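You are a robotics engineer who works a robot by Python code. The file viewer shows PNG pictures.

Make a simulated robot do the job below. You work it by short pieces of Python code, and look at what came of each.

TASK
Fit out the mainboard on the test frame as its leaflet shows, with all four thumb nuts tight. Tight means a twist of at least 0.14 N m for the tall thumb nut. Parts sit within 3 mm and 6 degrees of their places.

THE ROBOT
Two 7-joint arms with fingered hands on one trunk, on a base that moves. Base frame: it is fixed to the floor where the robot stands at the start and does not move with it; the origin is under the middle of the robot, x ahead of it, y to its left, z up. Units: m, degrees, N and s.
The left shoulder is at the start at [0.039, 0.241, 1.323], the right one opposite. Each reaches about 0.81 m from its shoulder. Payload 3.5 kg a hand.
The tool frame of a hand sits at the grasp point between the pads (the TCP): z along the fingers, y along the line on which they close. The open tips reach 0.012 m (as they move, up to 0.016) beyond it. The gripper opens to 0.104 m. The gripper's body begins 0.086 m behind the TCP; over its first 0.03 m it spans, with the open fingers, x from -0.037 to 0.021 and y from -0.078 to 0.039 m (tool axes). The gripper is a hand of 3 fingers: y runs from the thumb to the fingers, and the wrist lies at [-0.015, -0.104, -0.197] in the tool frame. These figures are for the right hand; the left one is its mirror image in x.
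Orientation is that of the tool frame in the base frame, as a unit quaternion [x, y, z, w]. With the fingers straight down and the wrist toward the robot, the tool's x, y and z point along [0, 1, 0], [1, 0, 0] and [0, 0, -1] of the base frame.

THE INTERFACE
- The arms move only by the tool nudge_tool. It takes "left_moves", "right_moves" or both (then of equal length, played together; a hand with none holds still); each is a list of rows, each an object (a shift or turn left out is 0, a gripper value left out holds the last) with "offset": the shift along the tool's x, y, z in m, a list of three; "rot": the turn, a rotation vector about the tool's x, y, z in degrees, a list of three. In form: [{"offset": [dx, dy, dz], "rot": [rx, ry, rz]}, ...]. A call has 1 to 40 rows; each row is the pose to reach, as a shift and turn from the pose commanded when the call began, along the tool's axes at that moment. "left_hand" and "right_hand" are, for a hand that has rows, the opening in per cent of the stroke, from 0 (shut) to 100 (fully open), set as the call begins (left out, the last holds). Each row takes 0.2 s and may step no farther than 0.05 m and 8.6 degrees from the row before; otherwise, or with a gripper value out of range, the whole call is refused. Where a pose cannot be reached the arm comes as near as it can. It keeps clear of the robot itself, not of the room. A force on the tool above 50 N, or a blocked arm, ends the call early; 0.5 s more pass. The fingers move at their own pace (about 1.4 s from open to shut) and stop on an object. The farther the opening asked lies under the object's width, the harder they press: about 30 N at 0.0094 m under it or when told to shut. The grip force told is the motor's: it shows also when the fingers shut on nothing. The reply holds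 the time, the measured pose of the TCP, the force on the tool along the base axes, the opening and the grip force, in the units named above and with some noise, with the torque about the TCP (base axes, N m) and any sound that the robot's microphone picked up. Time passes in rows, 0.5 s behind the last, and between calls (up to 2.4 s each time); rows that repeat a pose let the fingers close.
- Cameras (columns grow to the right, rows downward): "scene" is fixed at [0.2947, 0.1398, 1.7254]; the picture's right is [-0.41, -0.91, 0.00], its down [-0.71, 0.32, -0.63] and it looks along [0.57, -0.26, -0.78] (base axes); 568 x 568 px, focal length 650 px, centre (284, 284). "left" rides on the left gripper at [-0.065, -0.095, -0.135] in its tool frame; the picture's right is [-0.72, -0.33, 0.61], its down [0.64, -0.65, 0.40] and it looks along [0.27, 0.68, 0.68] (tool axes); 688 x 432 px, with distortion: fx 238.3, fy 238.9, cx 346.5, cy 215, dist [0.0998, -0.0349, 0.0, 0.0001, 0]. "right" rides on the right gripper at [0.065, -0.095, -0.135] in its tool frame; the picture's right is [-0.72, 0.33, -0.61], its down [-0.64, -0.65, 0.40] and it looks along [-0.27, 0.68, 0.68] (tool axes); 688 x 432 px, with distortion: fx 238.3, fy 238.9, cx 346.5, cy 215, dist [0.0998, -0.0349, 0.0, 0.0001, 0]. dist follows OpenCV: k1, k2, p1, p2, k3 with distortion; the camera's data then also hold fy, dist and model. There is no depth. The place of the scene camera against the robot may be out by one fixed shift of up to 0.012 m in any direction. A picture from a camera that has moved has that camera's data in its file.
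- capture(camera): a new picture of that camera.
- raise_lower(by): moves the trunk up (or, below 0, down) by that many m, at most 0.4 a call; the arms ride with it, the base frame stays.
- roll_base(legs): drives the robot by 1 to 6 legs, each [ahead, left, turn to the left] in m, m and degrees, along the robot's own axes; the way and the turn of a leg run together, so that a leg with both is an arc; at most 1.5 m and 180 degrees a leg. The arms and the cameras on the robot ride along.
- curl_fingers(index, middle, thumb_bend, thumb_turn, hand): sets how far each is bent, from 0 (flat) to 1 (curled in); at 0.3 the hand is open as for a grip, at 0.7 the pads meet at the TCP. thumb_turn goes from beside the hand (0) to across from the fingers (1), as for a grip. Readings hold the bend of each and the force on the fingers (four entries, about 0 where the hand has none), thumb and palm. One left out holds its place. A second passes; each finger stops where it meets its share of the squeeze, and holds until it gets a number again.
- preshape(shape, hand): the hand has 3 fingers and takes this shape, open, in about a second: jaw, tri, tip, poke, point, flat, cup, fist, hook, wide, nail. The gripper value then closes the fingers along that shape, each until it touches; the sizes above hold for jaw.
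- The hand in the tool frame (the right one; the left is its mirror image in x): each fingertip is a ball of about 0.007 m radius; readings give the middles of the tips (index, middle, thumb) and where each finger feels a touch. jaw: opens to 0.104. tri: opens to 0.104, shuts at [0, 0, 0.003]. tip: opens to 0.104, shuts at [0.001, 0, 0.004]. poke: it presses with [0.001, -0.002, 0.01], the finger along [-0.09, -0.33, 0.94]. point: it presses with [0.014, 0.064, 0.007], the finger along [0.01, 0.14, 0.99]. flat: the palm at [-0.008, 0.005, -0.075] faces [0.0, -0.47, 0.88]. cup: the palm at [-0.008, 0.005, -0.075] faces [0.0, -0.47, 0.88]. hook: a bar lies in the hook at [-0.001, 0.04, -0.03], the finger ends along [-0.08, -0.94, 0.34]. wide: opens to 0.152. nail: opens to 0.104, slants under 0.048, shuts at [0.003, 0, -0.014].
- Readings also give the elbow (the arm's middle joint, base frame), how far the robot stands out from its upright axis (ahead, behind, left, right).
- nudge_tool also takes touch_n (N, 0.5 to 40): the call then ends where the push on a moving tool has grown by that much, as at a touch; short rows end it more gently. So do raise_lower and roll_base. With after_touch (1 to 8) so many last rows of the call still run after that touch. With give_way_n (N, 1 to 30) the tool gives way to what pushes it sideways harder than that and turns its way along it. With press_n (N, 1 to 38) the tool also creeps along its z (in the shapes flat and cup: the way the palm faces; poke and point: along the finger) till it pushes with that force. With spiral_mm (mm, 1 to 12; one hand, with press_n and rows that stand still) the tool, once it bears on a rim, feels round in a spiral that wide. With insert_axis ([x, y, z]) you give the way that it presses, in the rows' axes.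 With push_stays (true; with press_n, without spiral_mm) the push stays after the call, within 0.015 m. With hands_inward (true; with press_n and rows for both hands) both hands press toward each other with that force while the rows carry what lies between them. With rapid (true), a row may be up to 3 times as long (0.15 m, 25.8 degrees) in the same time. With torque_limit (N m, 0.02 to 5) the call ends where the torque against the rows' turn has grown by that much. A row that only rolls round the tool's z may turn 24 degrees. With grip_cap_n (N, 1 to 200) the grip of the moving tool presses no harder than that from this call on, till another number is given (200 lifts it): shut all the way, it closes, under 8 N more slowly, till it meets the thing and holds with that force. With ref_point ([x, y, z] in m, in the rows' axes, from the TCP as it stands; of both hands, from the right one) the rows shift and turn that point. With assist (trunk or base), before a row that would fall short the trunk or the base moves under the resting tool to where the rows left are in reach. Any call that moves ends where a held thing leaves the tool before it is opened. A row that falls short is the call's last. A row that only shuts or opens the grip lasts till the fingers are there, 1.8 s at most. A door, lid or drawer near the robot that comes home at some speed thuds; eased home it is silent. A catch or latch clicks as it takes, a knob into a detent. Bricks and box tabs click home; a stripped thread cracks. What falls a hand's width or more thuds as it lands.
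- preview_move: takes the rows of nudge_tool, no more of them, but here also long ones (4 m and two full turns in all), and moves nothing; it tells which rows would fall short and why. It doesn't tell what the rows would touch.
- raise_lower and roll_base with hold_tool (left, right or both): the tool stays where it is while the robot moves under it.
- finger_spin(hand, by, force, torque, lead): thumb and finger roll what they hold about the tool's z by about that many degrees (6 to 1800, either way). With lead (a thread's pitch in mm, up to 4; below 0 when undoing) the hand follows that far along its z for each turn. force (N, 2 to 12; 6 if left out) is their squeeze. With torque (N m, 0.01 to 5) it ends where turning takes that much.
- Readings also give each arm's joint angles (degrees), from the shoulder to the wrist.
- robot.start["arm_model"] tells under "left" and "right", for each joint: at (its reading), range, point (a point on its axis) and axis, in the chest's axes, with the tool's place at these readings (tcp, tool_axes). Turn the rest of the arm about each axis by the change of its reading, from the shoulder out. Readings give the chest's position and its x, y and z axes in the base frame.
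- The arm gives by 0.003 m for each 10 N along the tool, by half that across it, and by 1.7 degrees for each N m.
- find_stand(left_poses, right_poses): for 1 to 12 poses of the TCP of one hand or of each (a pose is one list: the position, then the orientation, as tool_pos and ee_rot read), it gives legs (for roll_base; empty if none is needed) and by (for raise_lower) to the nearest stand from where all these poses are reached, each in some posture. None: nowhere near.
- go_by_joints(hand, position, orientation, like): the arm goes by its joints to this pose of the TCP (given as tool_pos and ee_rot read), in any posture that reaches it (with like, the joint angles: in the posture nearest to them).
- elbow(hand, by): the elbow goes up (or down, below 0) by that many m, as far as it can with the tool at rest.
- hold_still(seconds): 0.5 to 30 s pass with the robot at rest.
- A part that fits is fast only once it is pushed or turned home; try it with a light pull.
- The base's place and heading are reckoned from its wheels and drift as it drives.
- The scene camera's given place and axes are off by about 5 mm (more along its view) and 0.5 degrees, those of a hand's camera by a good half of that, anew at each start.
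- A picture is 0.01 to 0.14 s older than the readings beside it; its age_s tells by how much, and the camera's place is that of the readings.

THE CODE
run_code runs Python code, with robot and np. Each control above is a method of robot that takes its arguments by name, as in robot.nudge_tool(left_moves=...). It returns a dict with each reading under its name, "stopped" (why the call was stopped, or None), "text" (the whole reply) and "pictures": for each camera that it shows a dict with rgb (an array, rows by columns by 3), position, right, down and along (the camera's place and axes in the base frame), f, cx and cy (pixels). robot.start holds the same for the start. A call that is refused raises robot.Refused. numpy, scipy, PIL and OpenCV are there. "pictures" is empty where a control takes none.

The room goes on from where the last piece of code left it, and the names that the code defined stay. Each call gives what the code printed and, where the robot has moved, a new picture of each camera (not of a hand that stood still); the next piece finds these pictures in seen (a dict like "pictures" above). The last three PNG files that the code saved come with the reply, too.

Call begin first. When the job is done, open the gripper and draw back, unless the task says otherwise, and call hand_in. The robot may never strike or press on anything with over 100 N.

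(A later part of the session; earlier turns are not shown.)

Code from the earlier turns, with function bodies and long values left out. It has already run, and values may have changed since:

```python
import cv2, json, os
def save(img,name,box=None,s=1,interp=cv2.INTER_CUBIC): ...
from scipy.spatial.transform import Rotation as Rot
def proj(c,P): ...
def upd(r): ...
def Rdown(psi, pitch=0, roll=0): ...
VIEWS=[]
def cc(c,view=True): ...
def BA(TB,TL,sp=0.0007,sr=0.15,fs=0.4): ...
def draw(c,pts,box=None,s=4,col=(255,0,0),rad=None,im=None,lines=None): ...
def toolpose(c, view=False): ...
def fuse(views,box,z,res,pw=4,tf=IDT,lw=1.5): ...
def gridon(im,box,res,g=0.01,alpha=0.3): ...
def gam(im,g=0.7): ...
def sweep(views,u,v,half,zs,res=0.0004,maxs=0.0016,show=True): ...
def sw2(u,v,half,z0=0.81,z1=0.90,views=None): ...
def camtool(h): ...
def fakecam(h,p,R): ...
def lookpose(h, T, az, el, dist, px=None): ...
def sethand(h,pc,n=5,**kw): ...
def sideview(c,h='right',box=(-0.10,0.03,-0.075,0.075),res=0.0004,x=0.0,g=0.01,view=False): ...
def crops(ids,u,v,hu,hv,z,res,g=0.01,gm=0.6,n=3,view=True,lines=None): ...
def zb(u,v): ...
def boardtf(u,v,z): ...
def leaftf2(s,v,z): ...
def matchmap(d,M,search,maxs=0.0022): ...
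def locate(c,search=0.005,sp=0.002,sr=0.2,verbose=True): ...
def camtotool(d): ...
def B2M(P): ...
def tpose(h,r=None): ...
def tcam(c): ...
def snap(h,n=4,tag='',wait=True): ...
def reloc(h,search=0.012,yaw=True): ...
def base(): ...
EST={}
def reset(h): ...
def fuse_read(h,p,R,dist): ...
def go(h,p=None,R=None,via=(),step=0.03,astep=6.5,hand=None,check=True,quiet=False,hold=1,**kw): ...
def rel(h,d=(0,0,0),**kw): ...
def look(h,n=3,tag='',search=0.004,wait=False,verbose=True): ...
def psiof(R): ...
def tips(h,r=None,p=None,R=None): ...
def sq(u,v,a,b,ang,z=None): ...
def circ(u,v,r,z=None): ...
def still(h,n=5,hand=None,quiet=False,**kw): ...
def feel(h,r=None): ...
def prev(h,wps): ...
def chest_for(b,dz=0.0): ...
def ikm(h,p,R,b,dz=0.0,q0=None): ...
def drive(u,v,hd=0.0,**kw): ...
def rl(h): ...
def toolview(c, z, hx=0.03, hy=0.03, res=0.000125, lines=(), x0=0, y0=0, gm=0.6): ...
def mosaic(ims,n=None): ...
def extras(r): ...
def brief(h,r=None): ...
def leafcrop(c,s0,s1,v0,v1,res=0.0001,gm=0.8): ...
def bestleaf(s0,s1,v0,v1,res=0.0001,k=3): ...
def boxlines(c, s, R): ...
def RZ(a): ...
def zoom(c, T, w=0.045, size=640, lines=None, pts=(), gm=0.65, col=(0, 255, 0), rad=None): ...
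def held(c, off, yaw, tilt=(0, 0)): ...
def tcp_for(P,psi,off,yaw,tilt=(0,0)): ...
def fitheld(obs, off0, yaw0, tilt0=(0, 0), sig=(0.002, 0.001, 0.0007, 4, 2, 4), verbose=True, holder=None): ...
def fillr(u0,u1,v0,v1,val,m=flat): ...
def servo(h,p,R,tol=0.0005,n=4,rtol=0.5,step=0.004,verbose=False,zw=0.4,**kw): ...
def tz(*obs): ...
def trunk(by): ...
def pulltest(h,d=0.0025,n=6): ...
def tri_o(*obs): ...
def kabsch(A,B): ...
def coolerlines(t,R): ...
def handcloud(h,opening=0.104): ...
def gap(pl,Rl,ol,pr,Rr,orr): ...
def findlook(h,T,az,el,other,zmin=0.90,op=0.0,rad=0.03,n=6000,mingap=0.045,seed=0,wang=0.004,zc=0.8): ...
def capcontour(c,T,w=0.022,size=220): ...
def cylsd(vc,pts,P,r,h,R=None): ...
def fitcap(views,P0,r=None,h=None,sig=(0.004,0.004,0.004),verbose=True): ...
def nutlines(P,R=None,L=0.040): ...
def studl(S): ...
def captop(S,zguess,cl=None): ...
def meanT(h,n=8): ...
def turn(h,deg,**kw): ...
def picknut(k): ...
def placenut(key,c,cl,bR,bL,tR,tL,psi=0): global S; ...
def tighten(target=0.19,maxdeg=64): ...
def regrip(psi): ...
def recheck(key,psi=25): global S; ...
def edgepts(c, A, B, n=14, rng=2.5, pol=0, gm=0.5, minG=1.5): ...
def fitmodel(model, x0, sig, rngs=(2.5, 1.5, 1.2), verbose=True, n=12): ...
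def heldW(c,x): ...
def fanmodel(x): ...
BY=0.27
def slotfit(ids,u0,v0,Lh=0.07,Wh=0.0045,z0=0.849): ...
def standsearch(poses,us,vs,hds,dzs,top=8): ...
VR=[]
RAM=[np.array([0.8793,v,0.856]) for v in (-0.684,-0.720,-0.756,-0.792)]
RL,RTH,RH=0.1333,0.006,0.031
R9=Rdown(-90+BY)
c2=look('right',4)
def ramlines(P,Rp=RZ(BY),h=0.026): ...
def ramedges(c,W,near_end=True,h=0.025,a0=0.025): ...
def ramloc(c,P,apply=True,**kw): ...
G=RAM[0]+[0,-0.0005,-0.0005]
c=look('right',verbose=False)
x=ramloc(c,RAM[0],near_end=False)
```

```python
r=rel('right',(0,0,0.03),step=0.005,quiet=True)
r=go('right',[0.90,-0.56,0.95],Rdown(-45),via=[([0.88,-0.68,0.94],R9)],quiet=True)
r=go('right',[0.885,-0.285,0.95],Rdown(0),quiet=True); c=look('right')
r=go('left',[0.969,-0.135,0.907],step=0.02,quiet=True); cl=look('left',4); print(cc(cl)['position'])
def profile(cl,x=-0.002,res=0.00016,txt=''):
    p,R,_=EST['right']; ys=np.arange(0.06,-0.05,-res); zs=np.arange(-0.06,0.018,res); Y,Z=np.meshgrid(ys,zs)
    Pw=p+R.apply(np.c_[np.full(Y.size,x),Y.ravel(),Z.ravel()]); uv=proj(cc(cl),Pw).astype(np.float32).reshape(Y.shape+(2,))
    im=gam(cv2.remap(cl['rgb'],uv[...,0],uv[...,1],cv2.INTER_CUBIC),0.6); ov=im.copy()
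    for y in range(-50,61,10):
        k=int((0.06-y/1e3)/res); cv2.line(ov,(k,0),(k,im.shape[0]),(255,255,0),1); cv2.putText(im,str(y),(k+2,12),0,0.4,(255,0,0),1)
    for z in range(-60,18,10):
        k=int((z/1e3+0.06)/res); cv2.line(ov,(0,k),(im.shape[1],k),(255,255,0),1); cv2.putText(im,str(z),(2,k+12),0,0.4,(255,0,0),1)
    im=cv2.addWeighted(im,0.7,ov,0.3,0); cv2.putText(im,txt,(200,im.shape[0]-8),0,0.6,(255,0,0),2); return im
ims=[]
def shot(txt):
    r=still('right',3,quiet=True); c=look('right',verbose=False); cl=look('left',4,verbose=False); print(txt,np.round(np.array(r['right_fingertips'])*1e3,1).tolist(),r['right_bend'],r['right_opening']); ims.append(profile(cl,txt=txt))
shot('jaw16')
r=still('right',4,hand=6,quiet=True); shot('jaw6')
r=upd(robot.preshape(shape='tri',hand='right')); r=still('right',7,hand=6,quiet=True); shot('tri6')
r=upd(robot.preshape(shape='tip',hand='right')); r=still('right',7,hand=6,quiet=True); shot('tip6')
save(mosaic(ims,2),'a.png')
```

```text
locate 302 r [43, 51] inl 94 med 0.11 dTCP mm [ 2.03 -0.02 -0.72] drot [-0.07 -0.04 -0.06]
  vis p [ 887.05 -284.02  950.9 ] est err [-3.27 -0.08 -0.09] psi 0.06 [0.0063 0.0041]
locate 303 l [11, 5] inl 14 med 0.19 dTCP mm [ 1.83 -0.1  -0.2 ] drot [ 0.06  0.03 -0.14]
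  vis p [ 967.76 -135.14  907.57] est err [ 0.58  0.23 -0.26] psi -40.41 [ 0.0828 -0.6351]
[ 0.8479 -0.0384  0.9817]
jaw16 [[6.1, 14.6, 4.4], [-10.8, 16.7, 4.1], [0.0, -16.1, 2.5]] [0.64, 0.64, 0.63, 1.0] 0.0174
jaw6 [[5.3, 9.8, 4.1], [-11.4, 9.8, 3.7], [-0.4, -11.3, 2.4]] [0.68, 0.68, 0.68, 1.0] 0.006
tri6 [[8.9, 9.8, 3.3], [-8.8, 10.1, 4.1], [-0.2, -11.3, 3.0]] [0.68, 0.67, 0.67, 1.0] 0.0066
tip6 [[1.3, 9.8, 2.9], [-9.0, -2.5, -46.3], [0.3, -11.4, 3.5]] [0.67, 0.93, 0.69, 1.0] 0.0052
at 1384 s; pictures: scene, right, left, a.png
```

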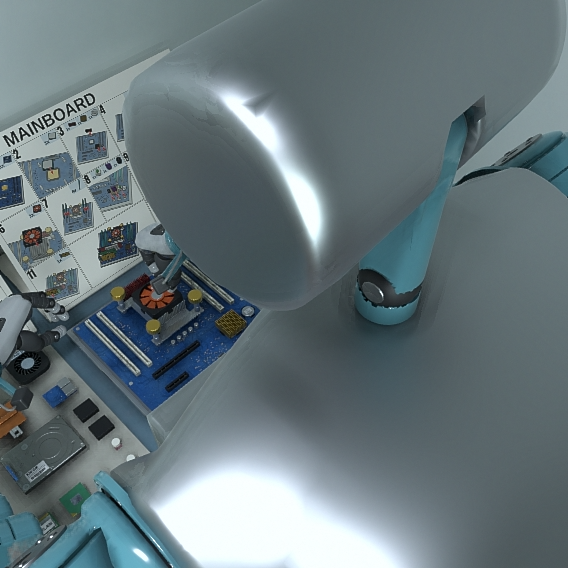

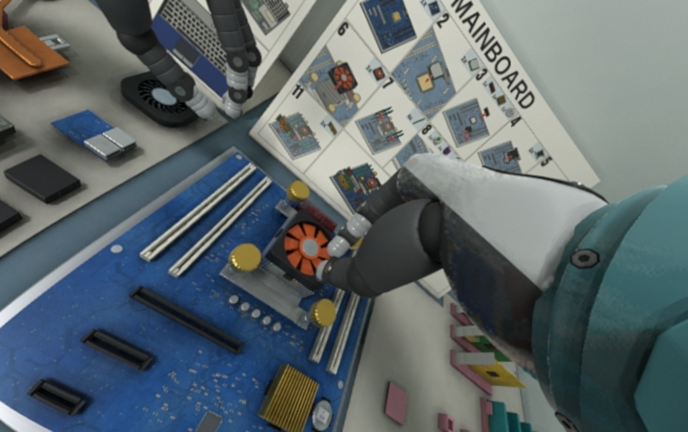

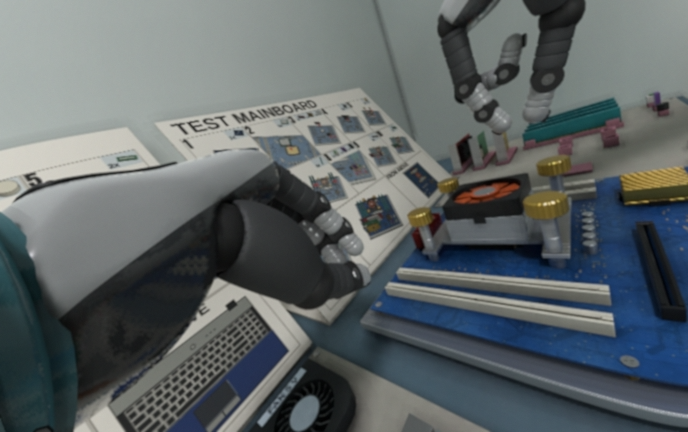

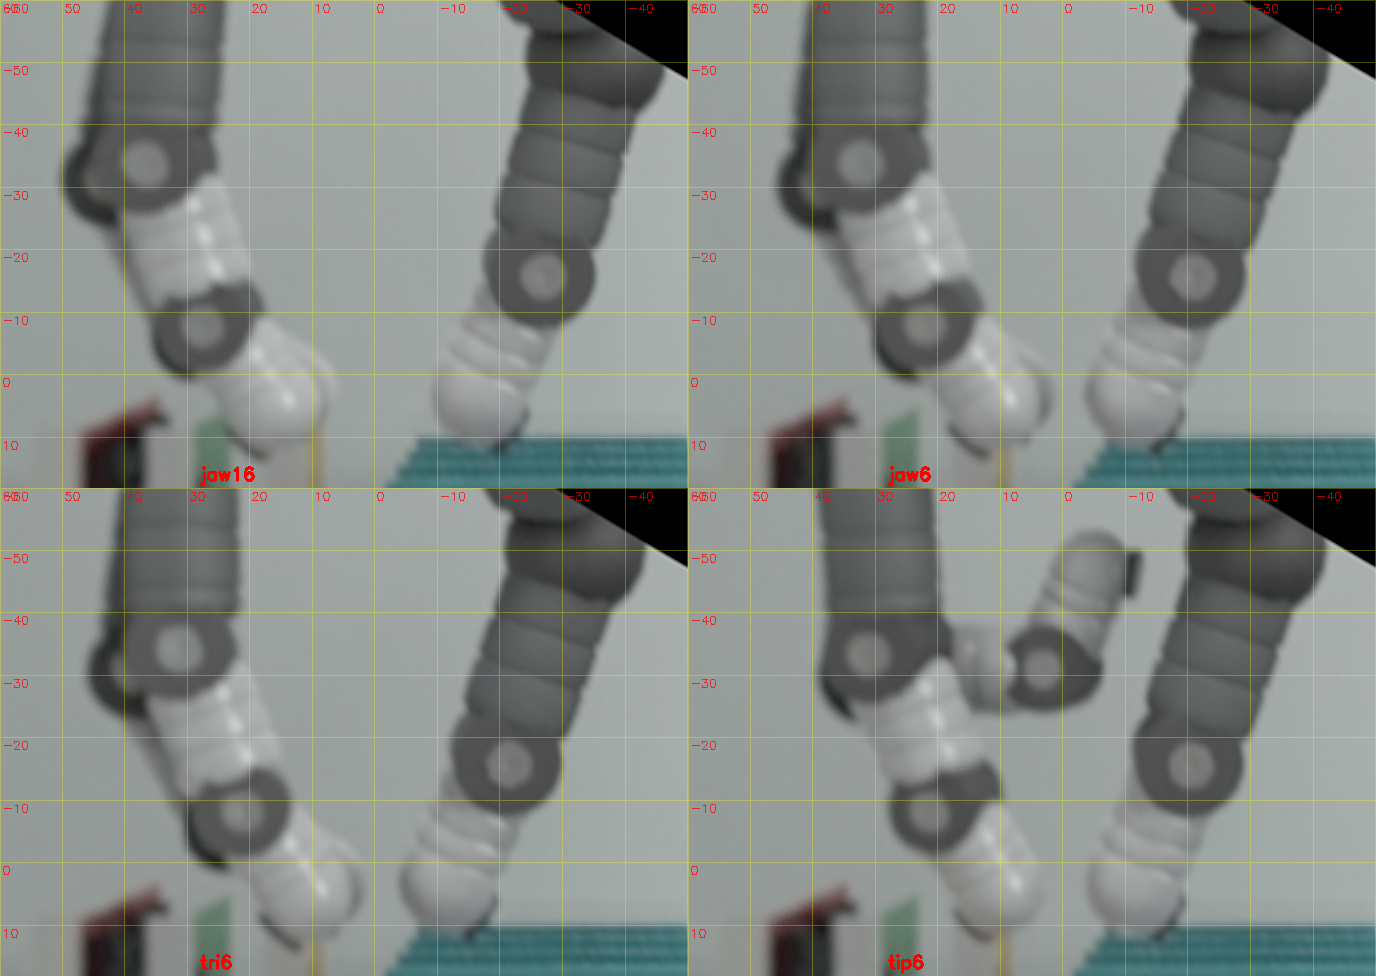

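```python
print([(v['id'],v['hand'],v['tag']) for v in VIEWS[:16]])
save(mosaic([robot.start['pictures']['left']['rgb'],robot.start['pictures']['right']['rgb']]+[v['rgb'] for v in VIEWS[:12] if v['hand']=='left'][:4],2),'a.png')
```

```text
[(0, 'right', 'hi'), (1, 'left', 'hi'), (2, 'right', 'leaf'), (3, 'right', 'leaf'), (4, 'right', 'leaf'), (5, 'right', 'leaf'), (6, 'right', 'leaf'), (7, 'right', 'leaf'), (8, 'right', 'leaf'), (9, 'right', 'scan'), (10, 'right', 'scan'), (11, 'right', 'scan'), (12, 'right', 'scan'), (13, 'right', 'scan'), (14, 'right', 'scan'), (15, 'right', 'scan')]
at 1384 s; pictures: a.png
```

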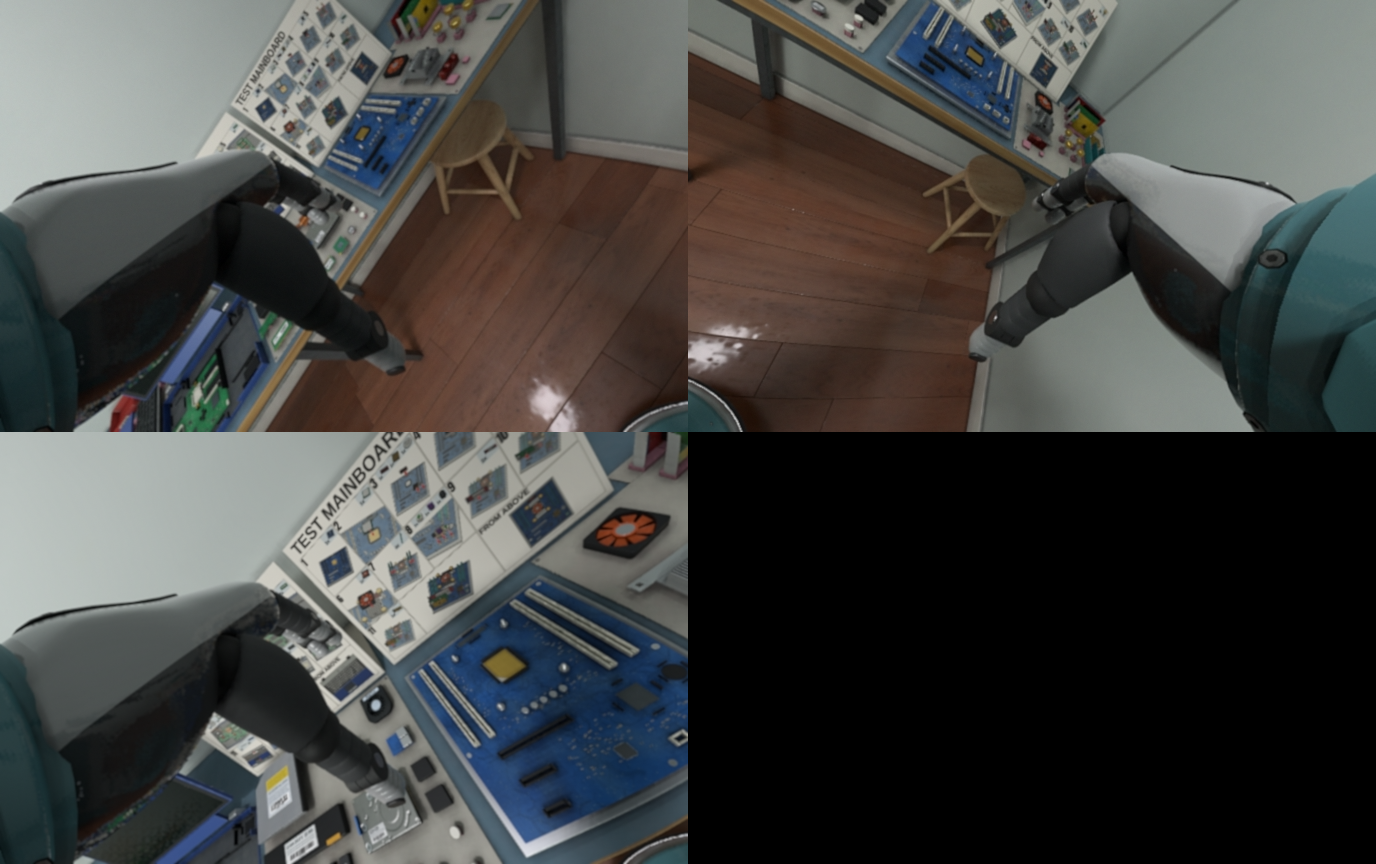

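```python
OBS=(EST['left'][0].copy(),EST['left'][1])
def pickram(k,depth=-0.0003,tilt=0,op=12):
    P=RAM[k]; R=Rot.from_euler('x',tilt,degrees=True)*R9
    r=go('right',P+[0,0.01,0.06],R,via=[([0.89,-0.54,0.95],Rdown(-50))] if EST['right'][0][1]>-0.5 else [],hand=op,quiet=True)
    r=go('right',P+[0,0.003,0.030],R,step=0.008,touch_n=4,hold=0,quiet=True); assert not r['stopped']; c=look('right',4,verbose=False); x=ramloc(c,P)
    G=P+[0,-0.0007,depth]
    r=go('right',G+[0,0,0.012],R,step=0.004,touch_n=4,hold=0,quiet=True); assert not r['stopped']; c=look('right',verbose=False); x=ramloc(c,P,near_end=False)
    r=go('right',G,R,step=0.002,touch_n=4,hold=0); assert not r['stopped']; c=look('right',verbose=False); x=ramloc(c,P,near_end=False)
    for i in range(3):
        e=EST['right'][0]-G
        if np.linalg.norm(e*[0.5,1,0.7])<0.0005: break
        r=go('right',EST['right'][0]-0.7*e,R,step=0.002,quiet=True); c=look('right',verbose=False); x=ramloc(c,P,near_end=False)
    print('err',(EST['right'][0]-G)*1e3)
    return c,x
c,x=pickram(0)
save(mosaic([zoom(c,RAM[0]-[0,0,0.01],0.08,900,ramlines(RAM[0]+x[:3]))]),'a.png')
```

```text
edges (n,med,mad): [(8, 0.04, 0.12), (8, -0.08, 0.06), (8, 0.41, 0.06), (8, -0.28, 0.06), (8, 0.03, 0.0), (8, 0.03, 0.13)]
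stick seen at [-0.97  0.26  0.04] yaw 0.00
edges (n,med,mad): [(8, 0.06, 0.06), (8, -0.13, 0.06), (8, -0.03, 0.13), (8, 0.03, 0.13)]
stick seen at [-0.4  -0.29  0.03] yaw 0.11
r p=[ 879.1 -683.2  855.6] psi=-89.8 z=[-0.002  0.   ] F=[0.3 0.3 0.3] T=[ 0.01 -0.01  0.  ] op=11.6 gf=0.0 elb=[ 0.59 -0.59  1.1 ] q=[28, 33, -22, 67, 2, -88, 96]
edges (n,med,mad): [(8, 0.04, 0.06), (8, -0.02, 0.06), (7, 0.26, 0.12), (8, -0.11, 0.13)]
stick seen at [-0.04 -0.83  0.11] yaw -0.04
edges (n,med,mad): [(8, 0.02, 0.06), (8, -0.04, 0.06), (8, 0.49, 0.13), (8, -0.14, 0.06)]
stick seen at [-0.22  0.43 -0.05] yaw 0.05
err [ 0.1101 -0.2059 -0.0593]
at 1394 s; pictures: scene, right, a.png
```

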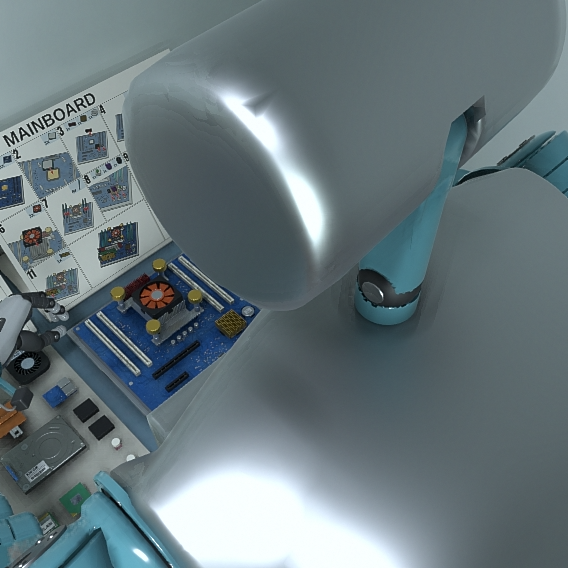

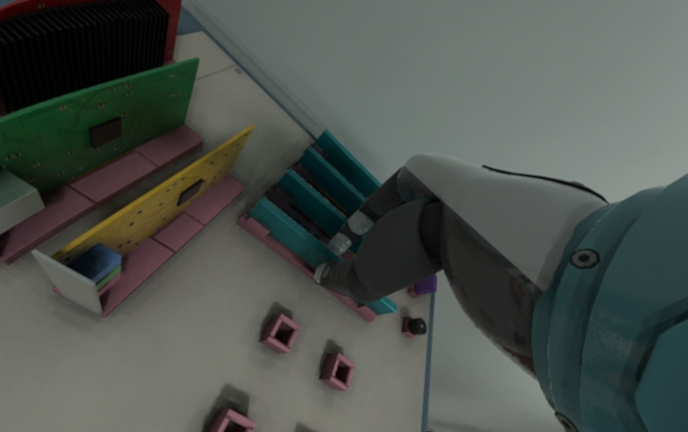

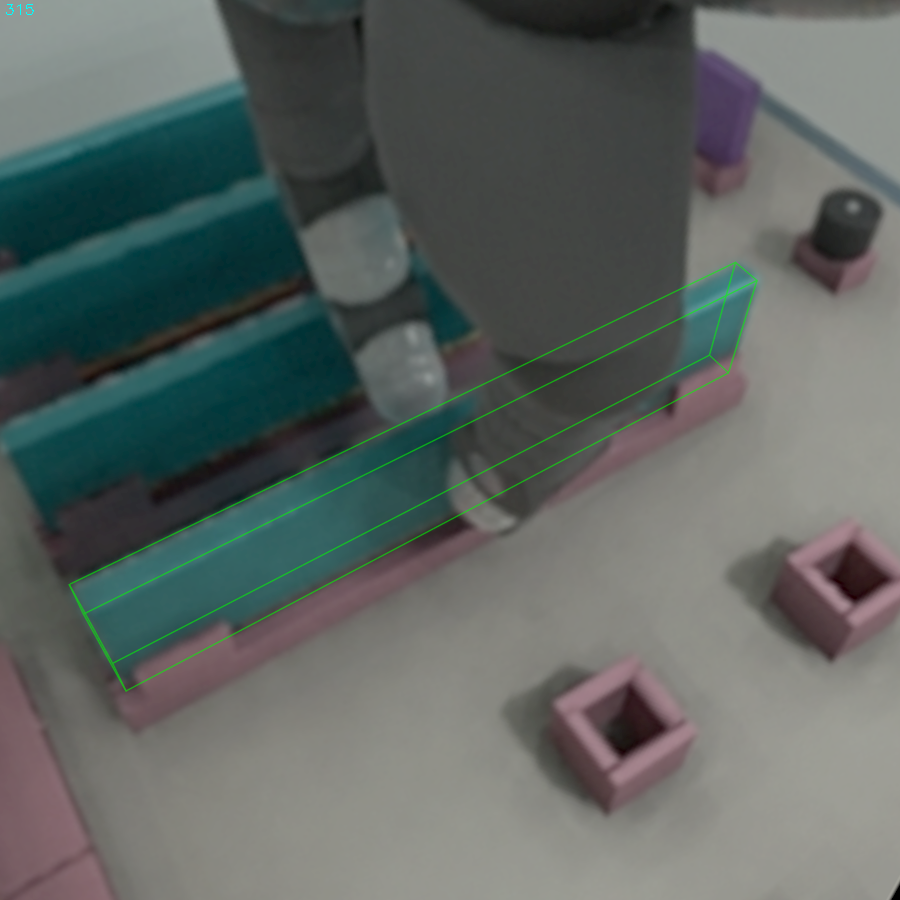

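```python
r=rel('right',(0,0,-0.0015),step=0.001,touch_n=4,hold=0,quiet=True)
r=still('right',7,hand=0,grip_cap_n=18); cg=look('right',verbose=False); x=ramloc(cg,RAM[0],near_end=False,apply=False)
p,R=camtotool(cc(cg)); off=R.inv().apply(RAM[0]+x[:3]-p); print(off*1e3)
r=rel('right',(0,0,0.016),step=0.002,touch_n=6,hold=0); ch=look('right',verbose=False)
P,Rp=held(ch,off,90)
save(mosaic([zoom(cg,RAM[0]-[0,0,0.01],0.08,800,ramlines(RAM[0]+x[:3])),zoom(ch,P-[0,0,0.01],0.08,800,ramlines(P,Rp))]),'a.png')
```

```text
r p=[ 879.4 -684.3  853.8] psi=-89.8 z=[-0.002  0.   ] F=[ 0.6  2.1 -0.2] T=[0.06 0.01 0.  ] op=0.9 gf=17.6 elb=[ 0.59 -0.58  1.1 ] q=[28, 33, -22, 66, 2, -88, 96] {'right_touch': [[0.0023, 0.0026, 0.004], None, [0.0, -0.0028, 0.0031]]} meanF=[-0.4  1.6  0.1]
  tips [[2.0, 6.9, 3.9], [-8.4, -3.0, -58.5], [-0.1, -8.3, 2.4]] ff [15.7, 0.0, 0.1, 0.0, 18.3, 0.0]
edges (n,med,mad): [(8, 0.05, 0.12), (8, -0.07, 0.12), (7, 0.28, 0.13), (8, -0.16, 0.13)]
stick seen at [-0.22 -1.8   0.22] yaw -0.02
[-0.3608  0.8916 -2.0977]
r p=[ 879.  -686.3  870.8] psi=-89.8 z=[-0.002  0.   ] F=[-0.6 -0.5 -0.8] T=[0.   0.03 0.02] op=0.8 gf=17.1 elb=[ 0.58 -0.59  1.11] q=[28, 34, -21, 70, 2, -90, 96] {'right_touch': [[0.0011, 0.0036, 0.0042], None, [0.0009, -0.0022, 0.0023]]}
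at 1399 s; pictures: scene, right, a.png
```

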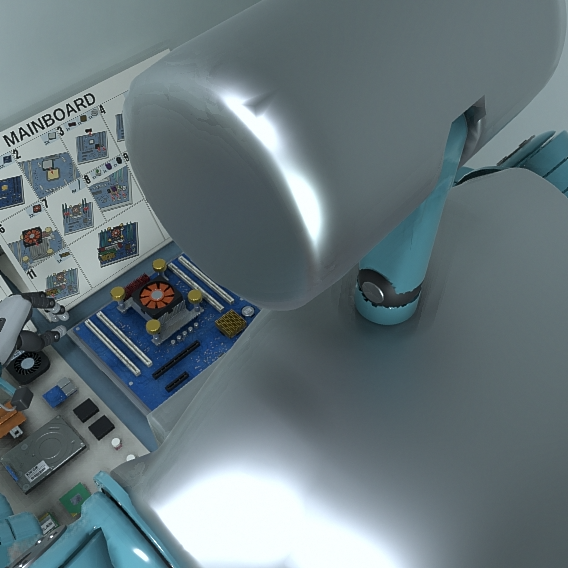

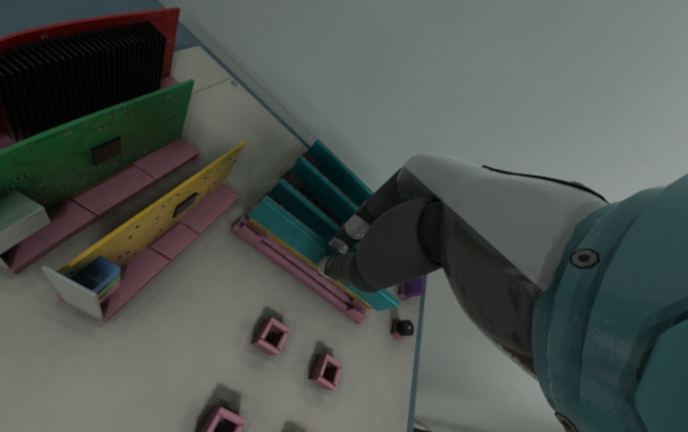

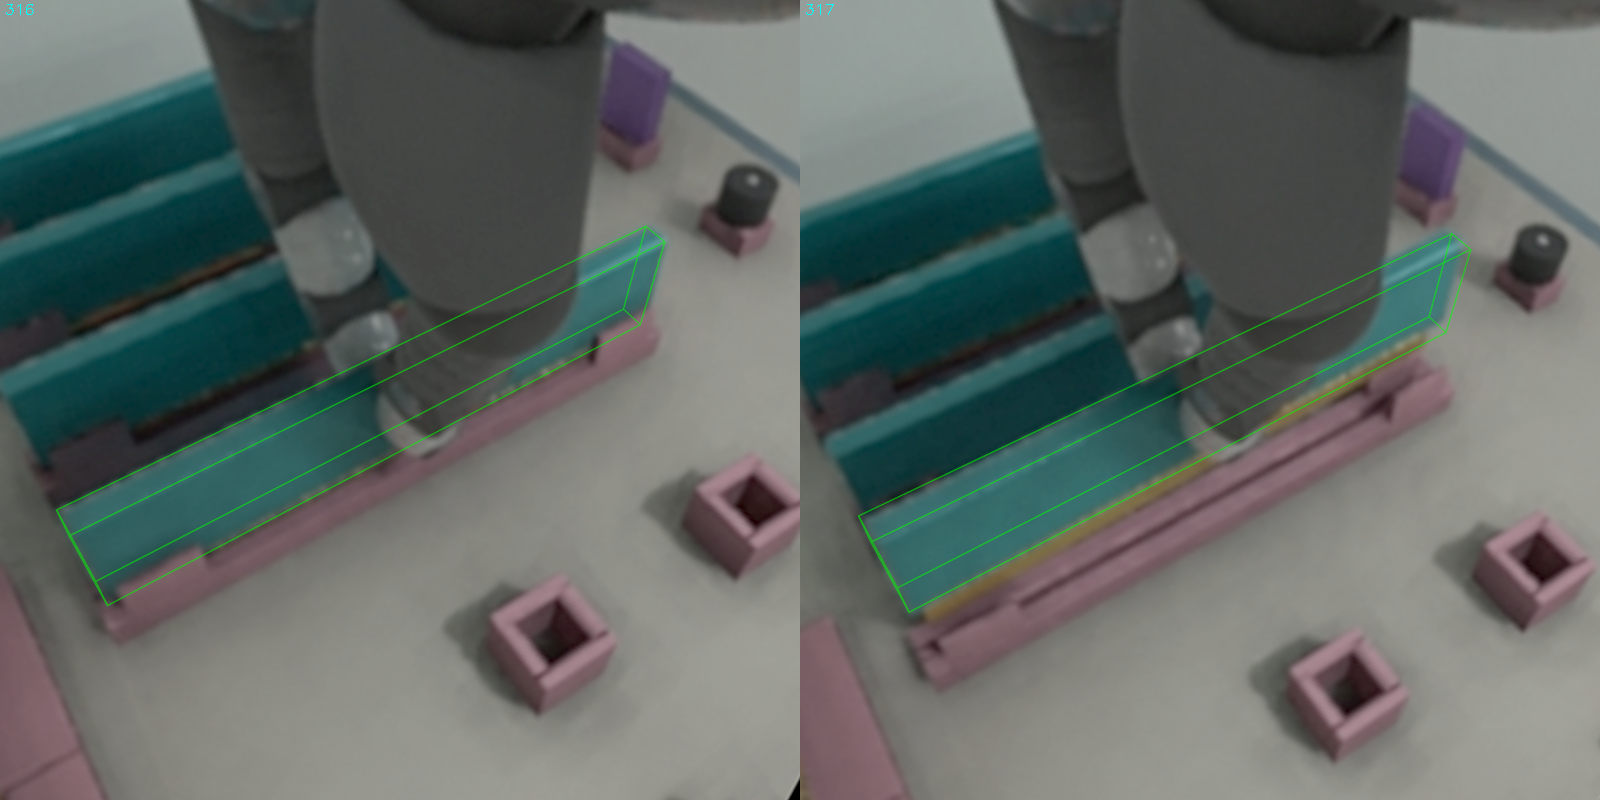

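```python
r=go('right',[0.88,-0.50,0.96],Rdown(-55),via=[([0.879,-0.68,0.94],R9)],step=0.02,quiet=True)
r=go('right',[0.87,-0.33,0.96],Rdown(-45),step=0.02); c1=look('right',4); l1=look('left',4)
r=go('right',[0.855,-0.30,0.96],Rdown(0),step=0.02); c2=look('right',4); l2=look('left',4)
ims=[]
for c,l in ((c1,l1),(c2,l2)):
    P,Rp=held(c,off,90); ims+=[zoom(c,P-[0,0,0.015],0.08,800,ramlines(P,Rp)),zoom(l,P-[0,0,0.015],0.06 if l is l1 else 0.035,800,ramlines(P,Rp))]
save(mosaic(ims,2),'a.png')
```

```text
r p=[ 869.6 -329.1  963. ] psi=-44.9 z=[-0.001 -0.006] F=[-1.  -0.2 -0.5] T=[0.   0.   0.02] op=0.9 gf=17.8 elb=[ 0.62 -0.48  1.08] q=[34, 13, -49, 103, -5, -114, 85] {'right_touch': [[0.0013, 0.004, 0.0041], None, [0.0003, -0.0024, 0.0023]]}
locate 318 r [47, 46] inl 93 med 0.14 dTCP mm [ 1.36 -1.39 -0.26] drot [ 0.05 -0.09 -0.15]
  vis p [ 870.99 -329.34  962.08] est err [-1.22 -0.17 -0.43] psi -45.12 [ 0.0026 -0.006 ]
locate 319 l [8, 5] inl 12 med 0.13 dTCP mm [ 2.06 -0.15 -0.09] drot [ 0.06  0.02 -0.14]
  vis p [ 968.46 -135.09  907.94] est err [-0.19 -0.27 -0.08] psi -40.40 [ 0.083  -0.6348]
r p=[ 852.5 -302.   958.6] psi=0.2 z=[-0.003  0.   ] F=[-1.  -0.5 -0.1] T=[-0.01  0.01  0.01] op=0.9 gf=18.6 elb=[ 0.61 -0.55  1.09] q=[34, 28, -55, 115, 11, -88, 58] {'right_touch': [[0.0004, 0.0042, 0.0037], None, [0.0009, -0.0016, 0.0023]]}
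locate 320 r [58, 55] inl 110 med 0.10 dTCP mm [ 1.07 -1.31  0.36] drot [ 0.   -0.01 -0.23]
  vis p [ 855.36 -301.2   958.99] est err [-1.13  0.58  0.56] psi -0.01 [-0.0006  0.0035]
locate 321 l [9, 5] inl 13 med 0.15 dTCP mm [ 1.96 -0.32 -0.18] drot [ 0.1  0.  -0.1]
  vis p [ 968.19 -135.43  907.87] est err [0.27 0.34 0.07] psi -40.40 [ 0.0837 -0.6343]
at 1406 s; pictures: scene, right, a.png
```

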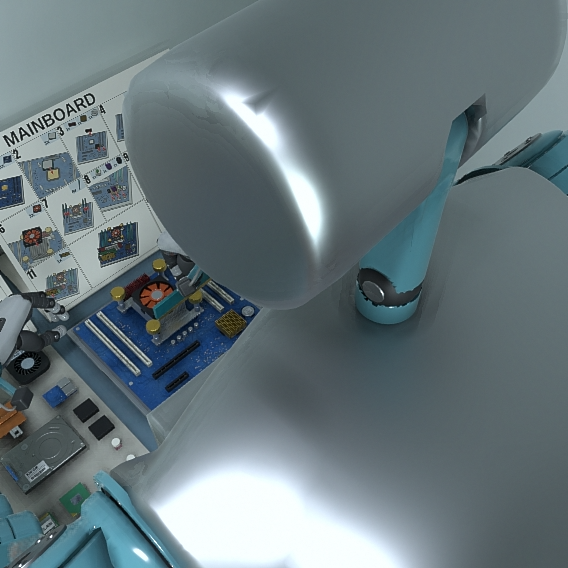

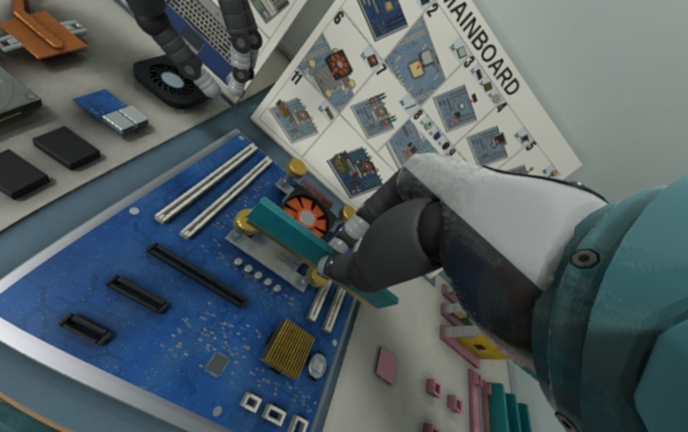

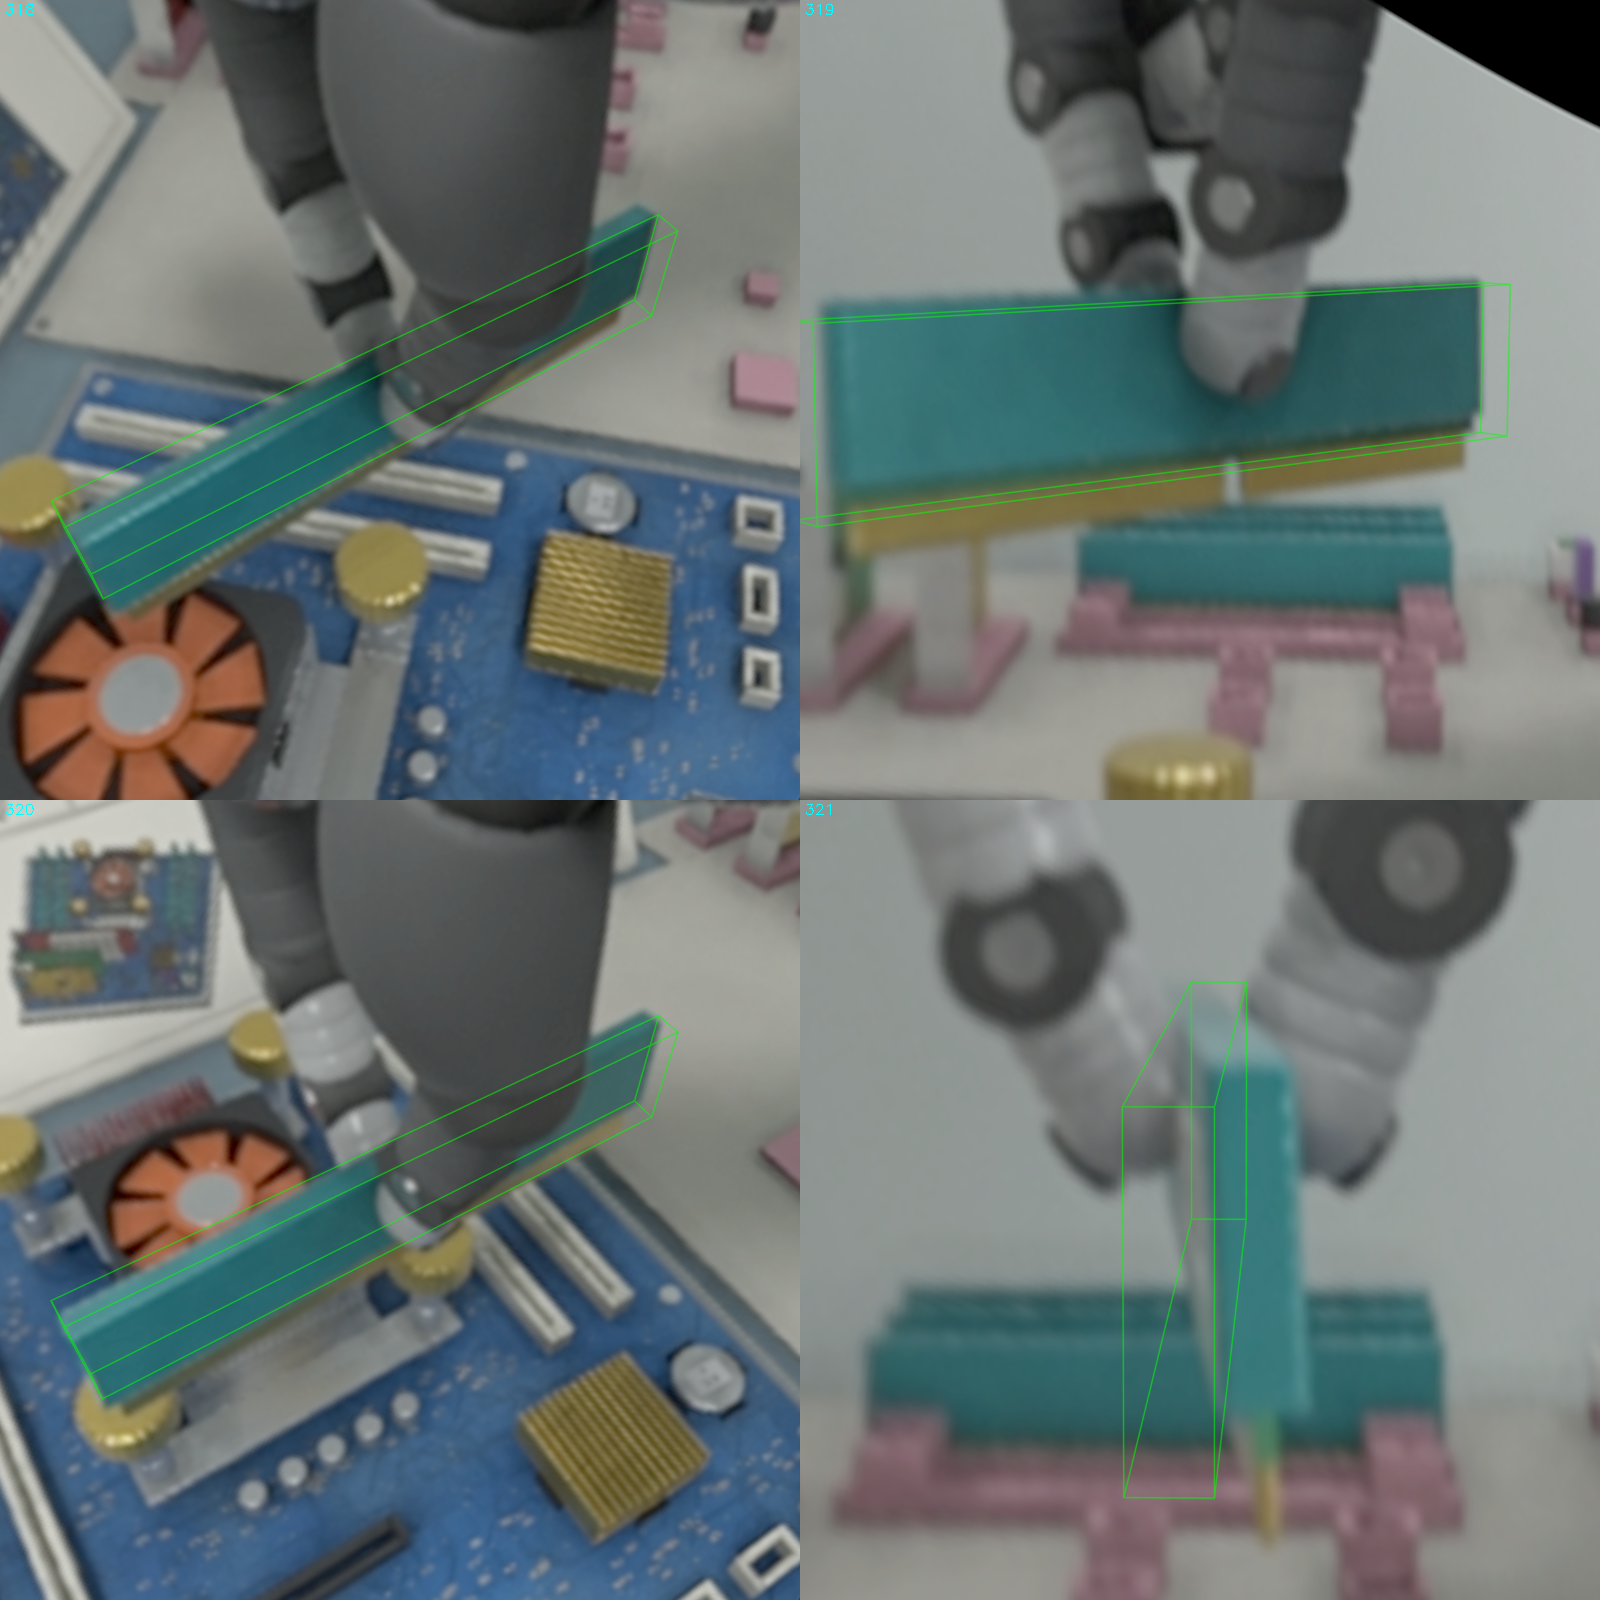

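```python
L2,T2=RL/2,RTH/2
o1=fitheld([(c2,(L2,-T2,0),(58,513)),(c2,(-L2,-T2,0),(642,212)),(l2,(L2,-T2,0),(407,267)),(l2,(L2,T2,0),(492,265)),(l2,(L2,-T2,-0.023),(427,612)),(l2,(L2,T2,-0.023),(510,610))],off,90,sig=(0.002,0.002,0.002,5,5,5),holder=c2)
o2=fitheld([(c1,(L2,-T2,0),(60,527)),(c1,(-L2,-T2,0),(638,206)),(l1,(L2,T2,0),(35,305)),(l1,(-L2,T2,0),(680,280)),(l1,(-L2,T2,-0.023),(680,412))],off,90,sig=(0.002,0.002,0.002,5,5,5),holder=c1)
def ramR(c,W,Hb,H,TL):
    L2,T2=RL/2,RTH/2
    return [(c,W(0.063,-T2,0),W(0.04,-T2,0)),(c,W(0.04,-T2,0),W(0.018,-T2,0)),(c,W(-0.052,-T2,0),W(-0.064,-T2,0)),(c,W(L2,T2,-0.002),W(L2,T2,-0.02)),(c,W(-L2,T2,-0.002),W(-L2,T2,-0.02)),(c,W(-L2,-T2*.5,0),W(-L2,T2*.5,0)),
            (c,W(0.06,T2,-Hb),W(0.015,T2,-Hb)),(c,W(-0.04,T2,-Hb),W(-0.06,T2,-Hb))]
def ramLobl(l,W,Hb,H,TL):
    L2,T2=RL/2,RTH/2
    return [(l,W(0.063,-T2,0),W(0.025,-T2,0)),(l,W(-0.025,-T2,0),W(-0.063,-T2,0)),(l,W(L2,-T2,-0.002),W(L2,-T2,-0.02)),(l,W(-L2,T2,-0.002),W(-L2,T2,-0.02)),
            (l,W(0.06,0.0006,-H),W(0.02,0.0006,-H)),(l,W(-0.012,0.0006,-H),W(-0.06,0.0006,-H)),(l,W(0.06,T2,-Hb),W(0.01,T2,-Hb)),(l,W(-0.01,T2,-Hb),W(-0.06,T2,-Hb)),(l,W(-TL,0.0006,-H+0.0008),W(-TL,0.0006,-H+0.0045))]
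def ramLend(l,W,Hb,H,TL):
    L2,T2=RL/2,RTH/2
    return [(l,W(L2,T2,-0.002),W(L2,T2,-0.02)),(l,W(L2,-T2,-0.002),W(L2,-T2,-0.02)),(l,W(L2,-T2*.6,0),W(L2,T2*.6,0))]
def m(x):
    W1=heldW(c1,x[:6]); W2=heldW(c2,x[:6])
    return ramR(c1,W1,*x[6:])+ramLobl(l1,W1,*x[6:])+ramR(c2,W2,*x[6:])+ramLend(l2,W2,*x[6:])
x=fitmodel(m,np.r_[(o1[0]+o2[0])/2,(o1[1]+o2[1])/2,(np.array(o1[2])+o2[2])/2,0.023,0.0315,0.0645],[0.002]*3+[3,3,3,0.001,0.001,0.001],n=8); print(x[:3]*1e3,x[3:6],x[6:]*1e3)
def ramlines2(P,Rp,Hb=None,H=None,TL=None):
    Hb=Hb or RHB; H=H or RH; TL=TL or RTL
    W=lambda *m: P+Rp.apply(m)
    return boxlines(P,(RL,RTH,Hb),Rp)+[[W(TL,0,-Hb),W(TL,0,-H),W(-TL,0,-H),W(-TL,0,-Hb)]]
RHB,RH,RTL=x[6:]
ims=[]
for c,l in ((c1,l1),(c2,l2)):
    P,Rp=held(c,x[:3],x[3],x[4:6]); ims+=[zoom(c,P-[0,0,0.015],0.08,800,ramlines2(P,Rp)),zoom(l,P-[0,0,0.015],0.065 if l is l1 else 0.035,800,ramlines2(P,Rp))]
save(mosaic(ims,2),'a.png')
```

```text
off mm [-0.79  0.44 -2.4 ] yaw 94.23 tilt [1.84 3.18] res [ 0.7  0.6  0.1 -0.2 -1.4 -0.1  1.4 -1.4 -1.7  1.4  1.4 -0. ]
off mm [ 0.66  0.01 -3.5 ] yaw 95.26 tilt [0.82 1.29] res [-1.7 -0.1 -0.7 -1.6  0.8  0.4  1.   0.2  0.4  0.8]
edges (n,med,mad): [(3, 0.18, 0.13), (5, -0.06, 0.36), (7, 0.01, 0.0), (8, -0.13, 0.06), (8, 0.29, 0.3), (8, 0.04, 0.01), (6, -0.42, 0.18), (1, -0.77, 0.0), (8, -0.18, 0.01), (8, -0.14, 0.01), 0, (4, 0.45, 0.22), (8, 0.46, 0.18), (7, -0.31, 0.11), (8, 0.1, 0.12), (8, -0.05, 0.12), (8, 0.04, 0.01), (2, -0.38, 0.56), (8, 0.37, 0.26), 0, (2, -1.01, 0.0), (4, -0.78, 0.15), (8, 0.54, 0.01), (7, -0.3, 0.38), (8, 0.48, 0.13), (2, -0.03, 0.91), (5, -0.07, 0.44), (8, -0.04, 0.06)]
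[ 0.0369  0.2539 -3.2029] [94.7393  1.3326 -1.3851] [25.1963 32.1182 65.8994]
at 1406 s; pictures: a.png
```

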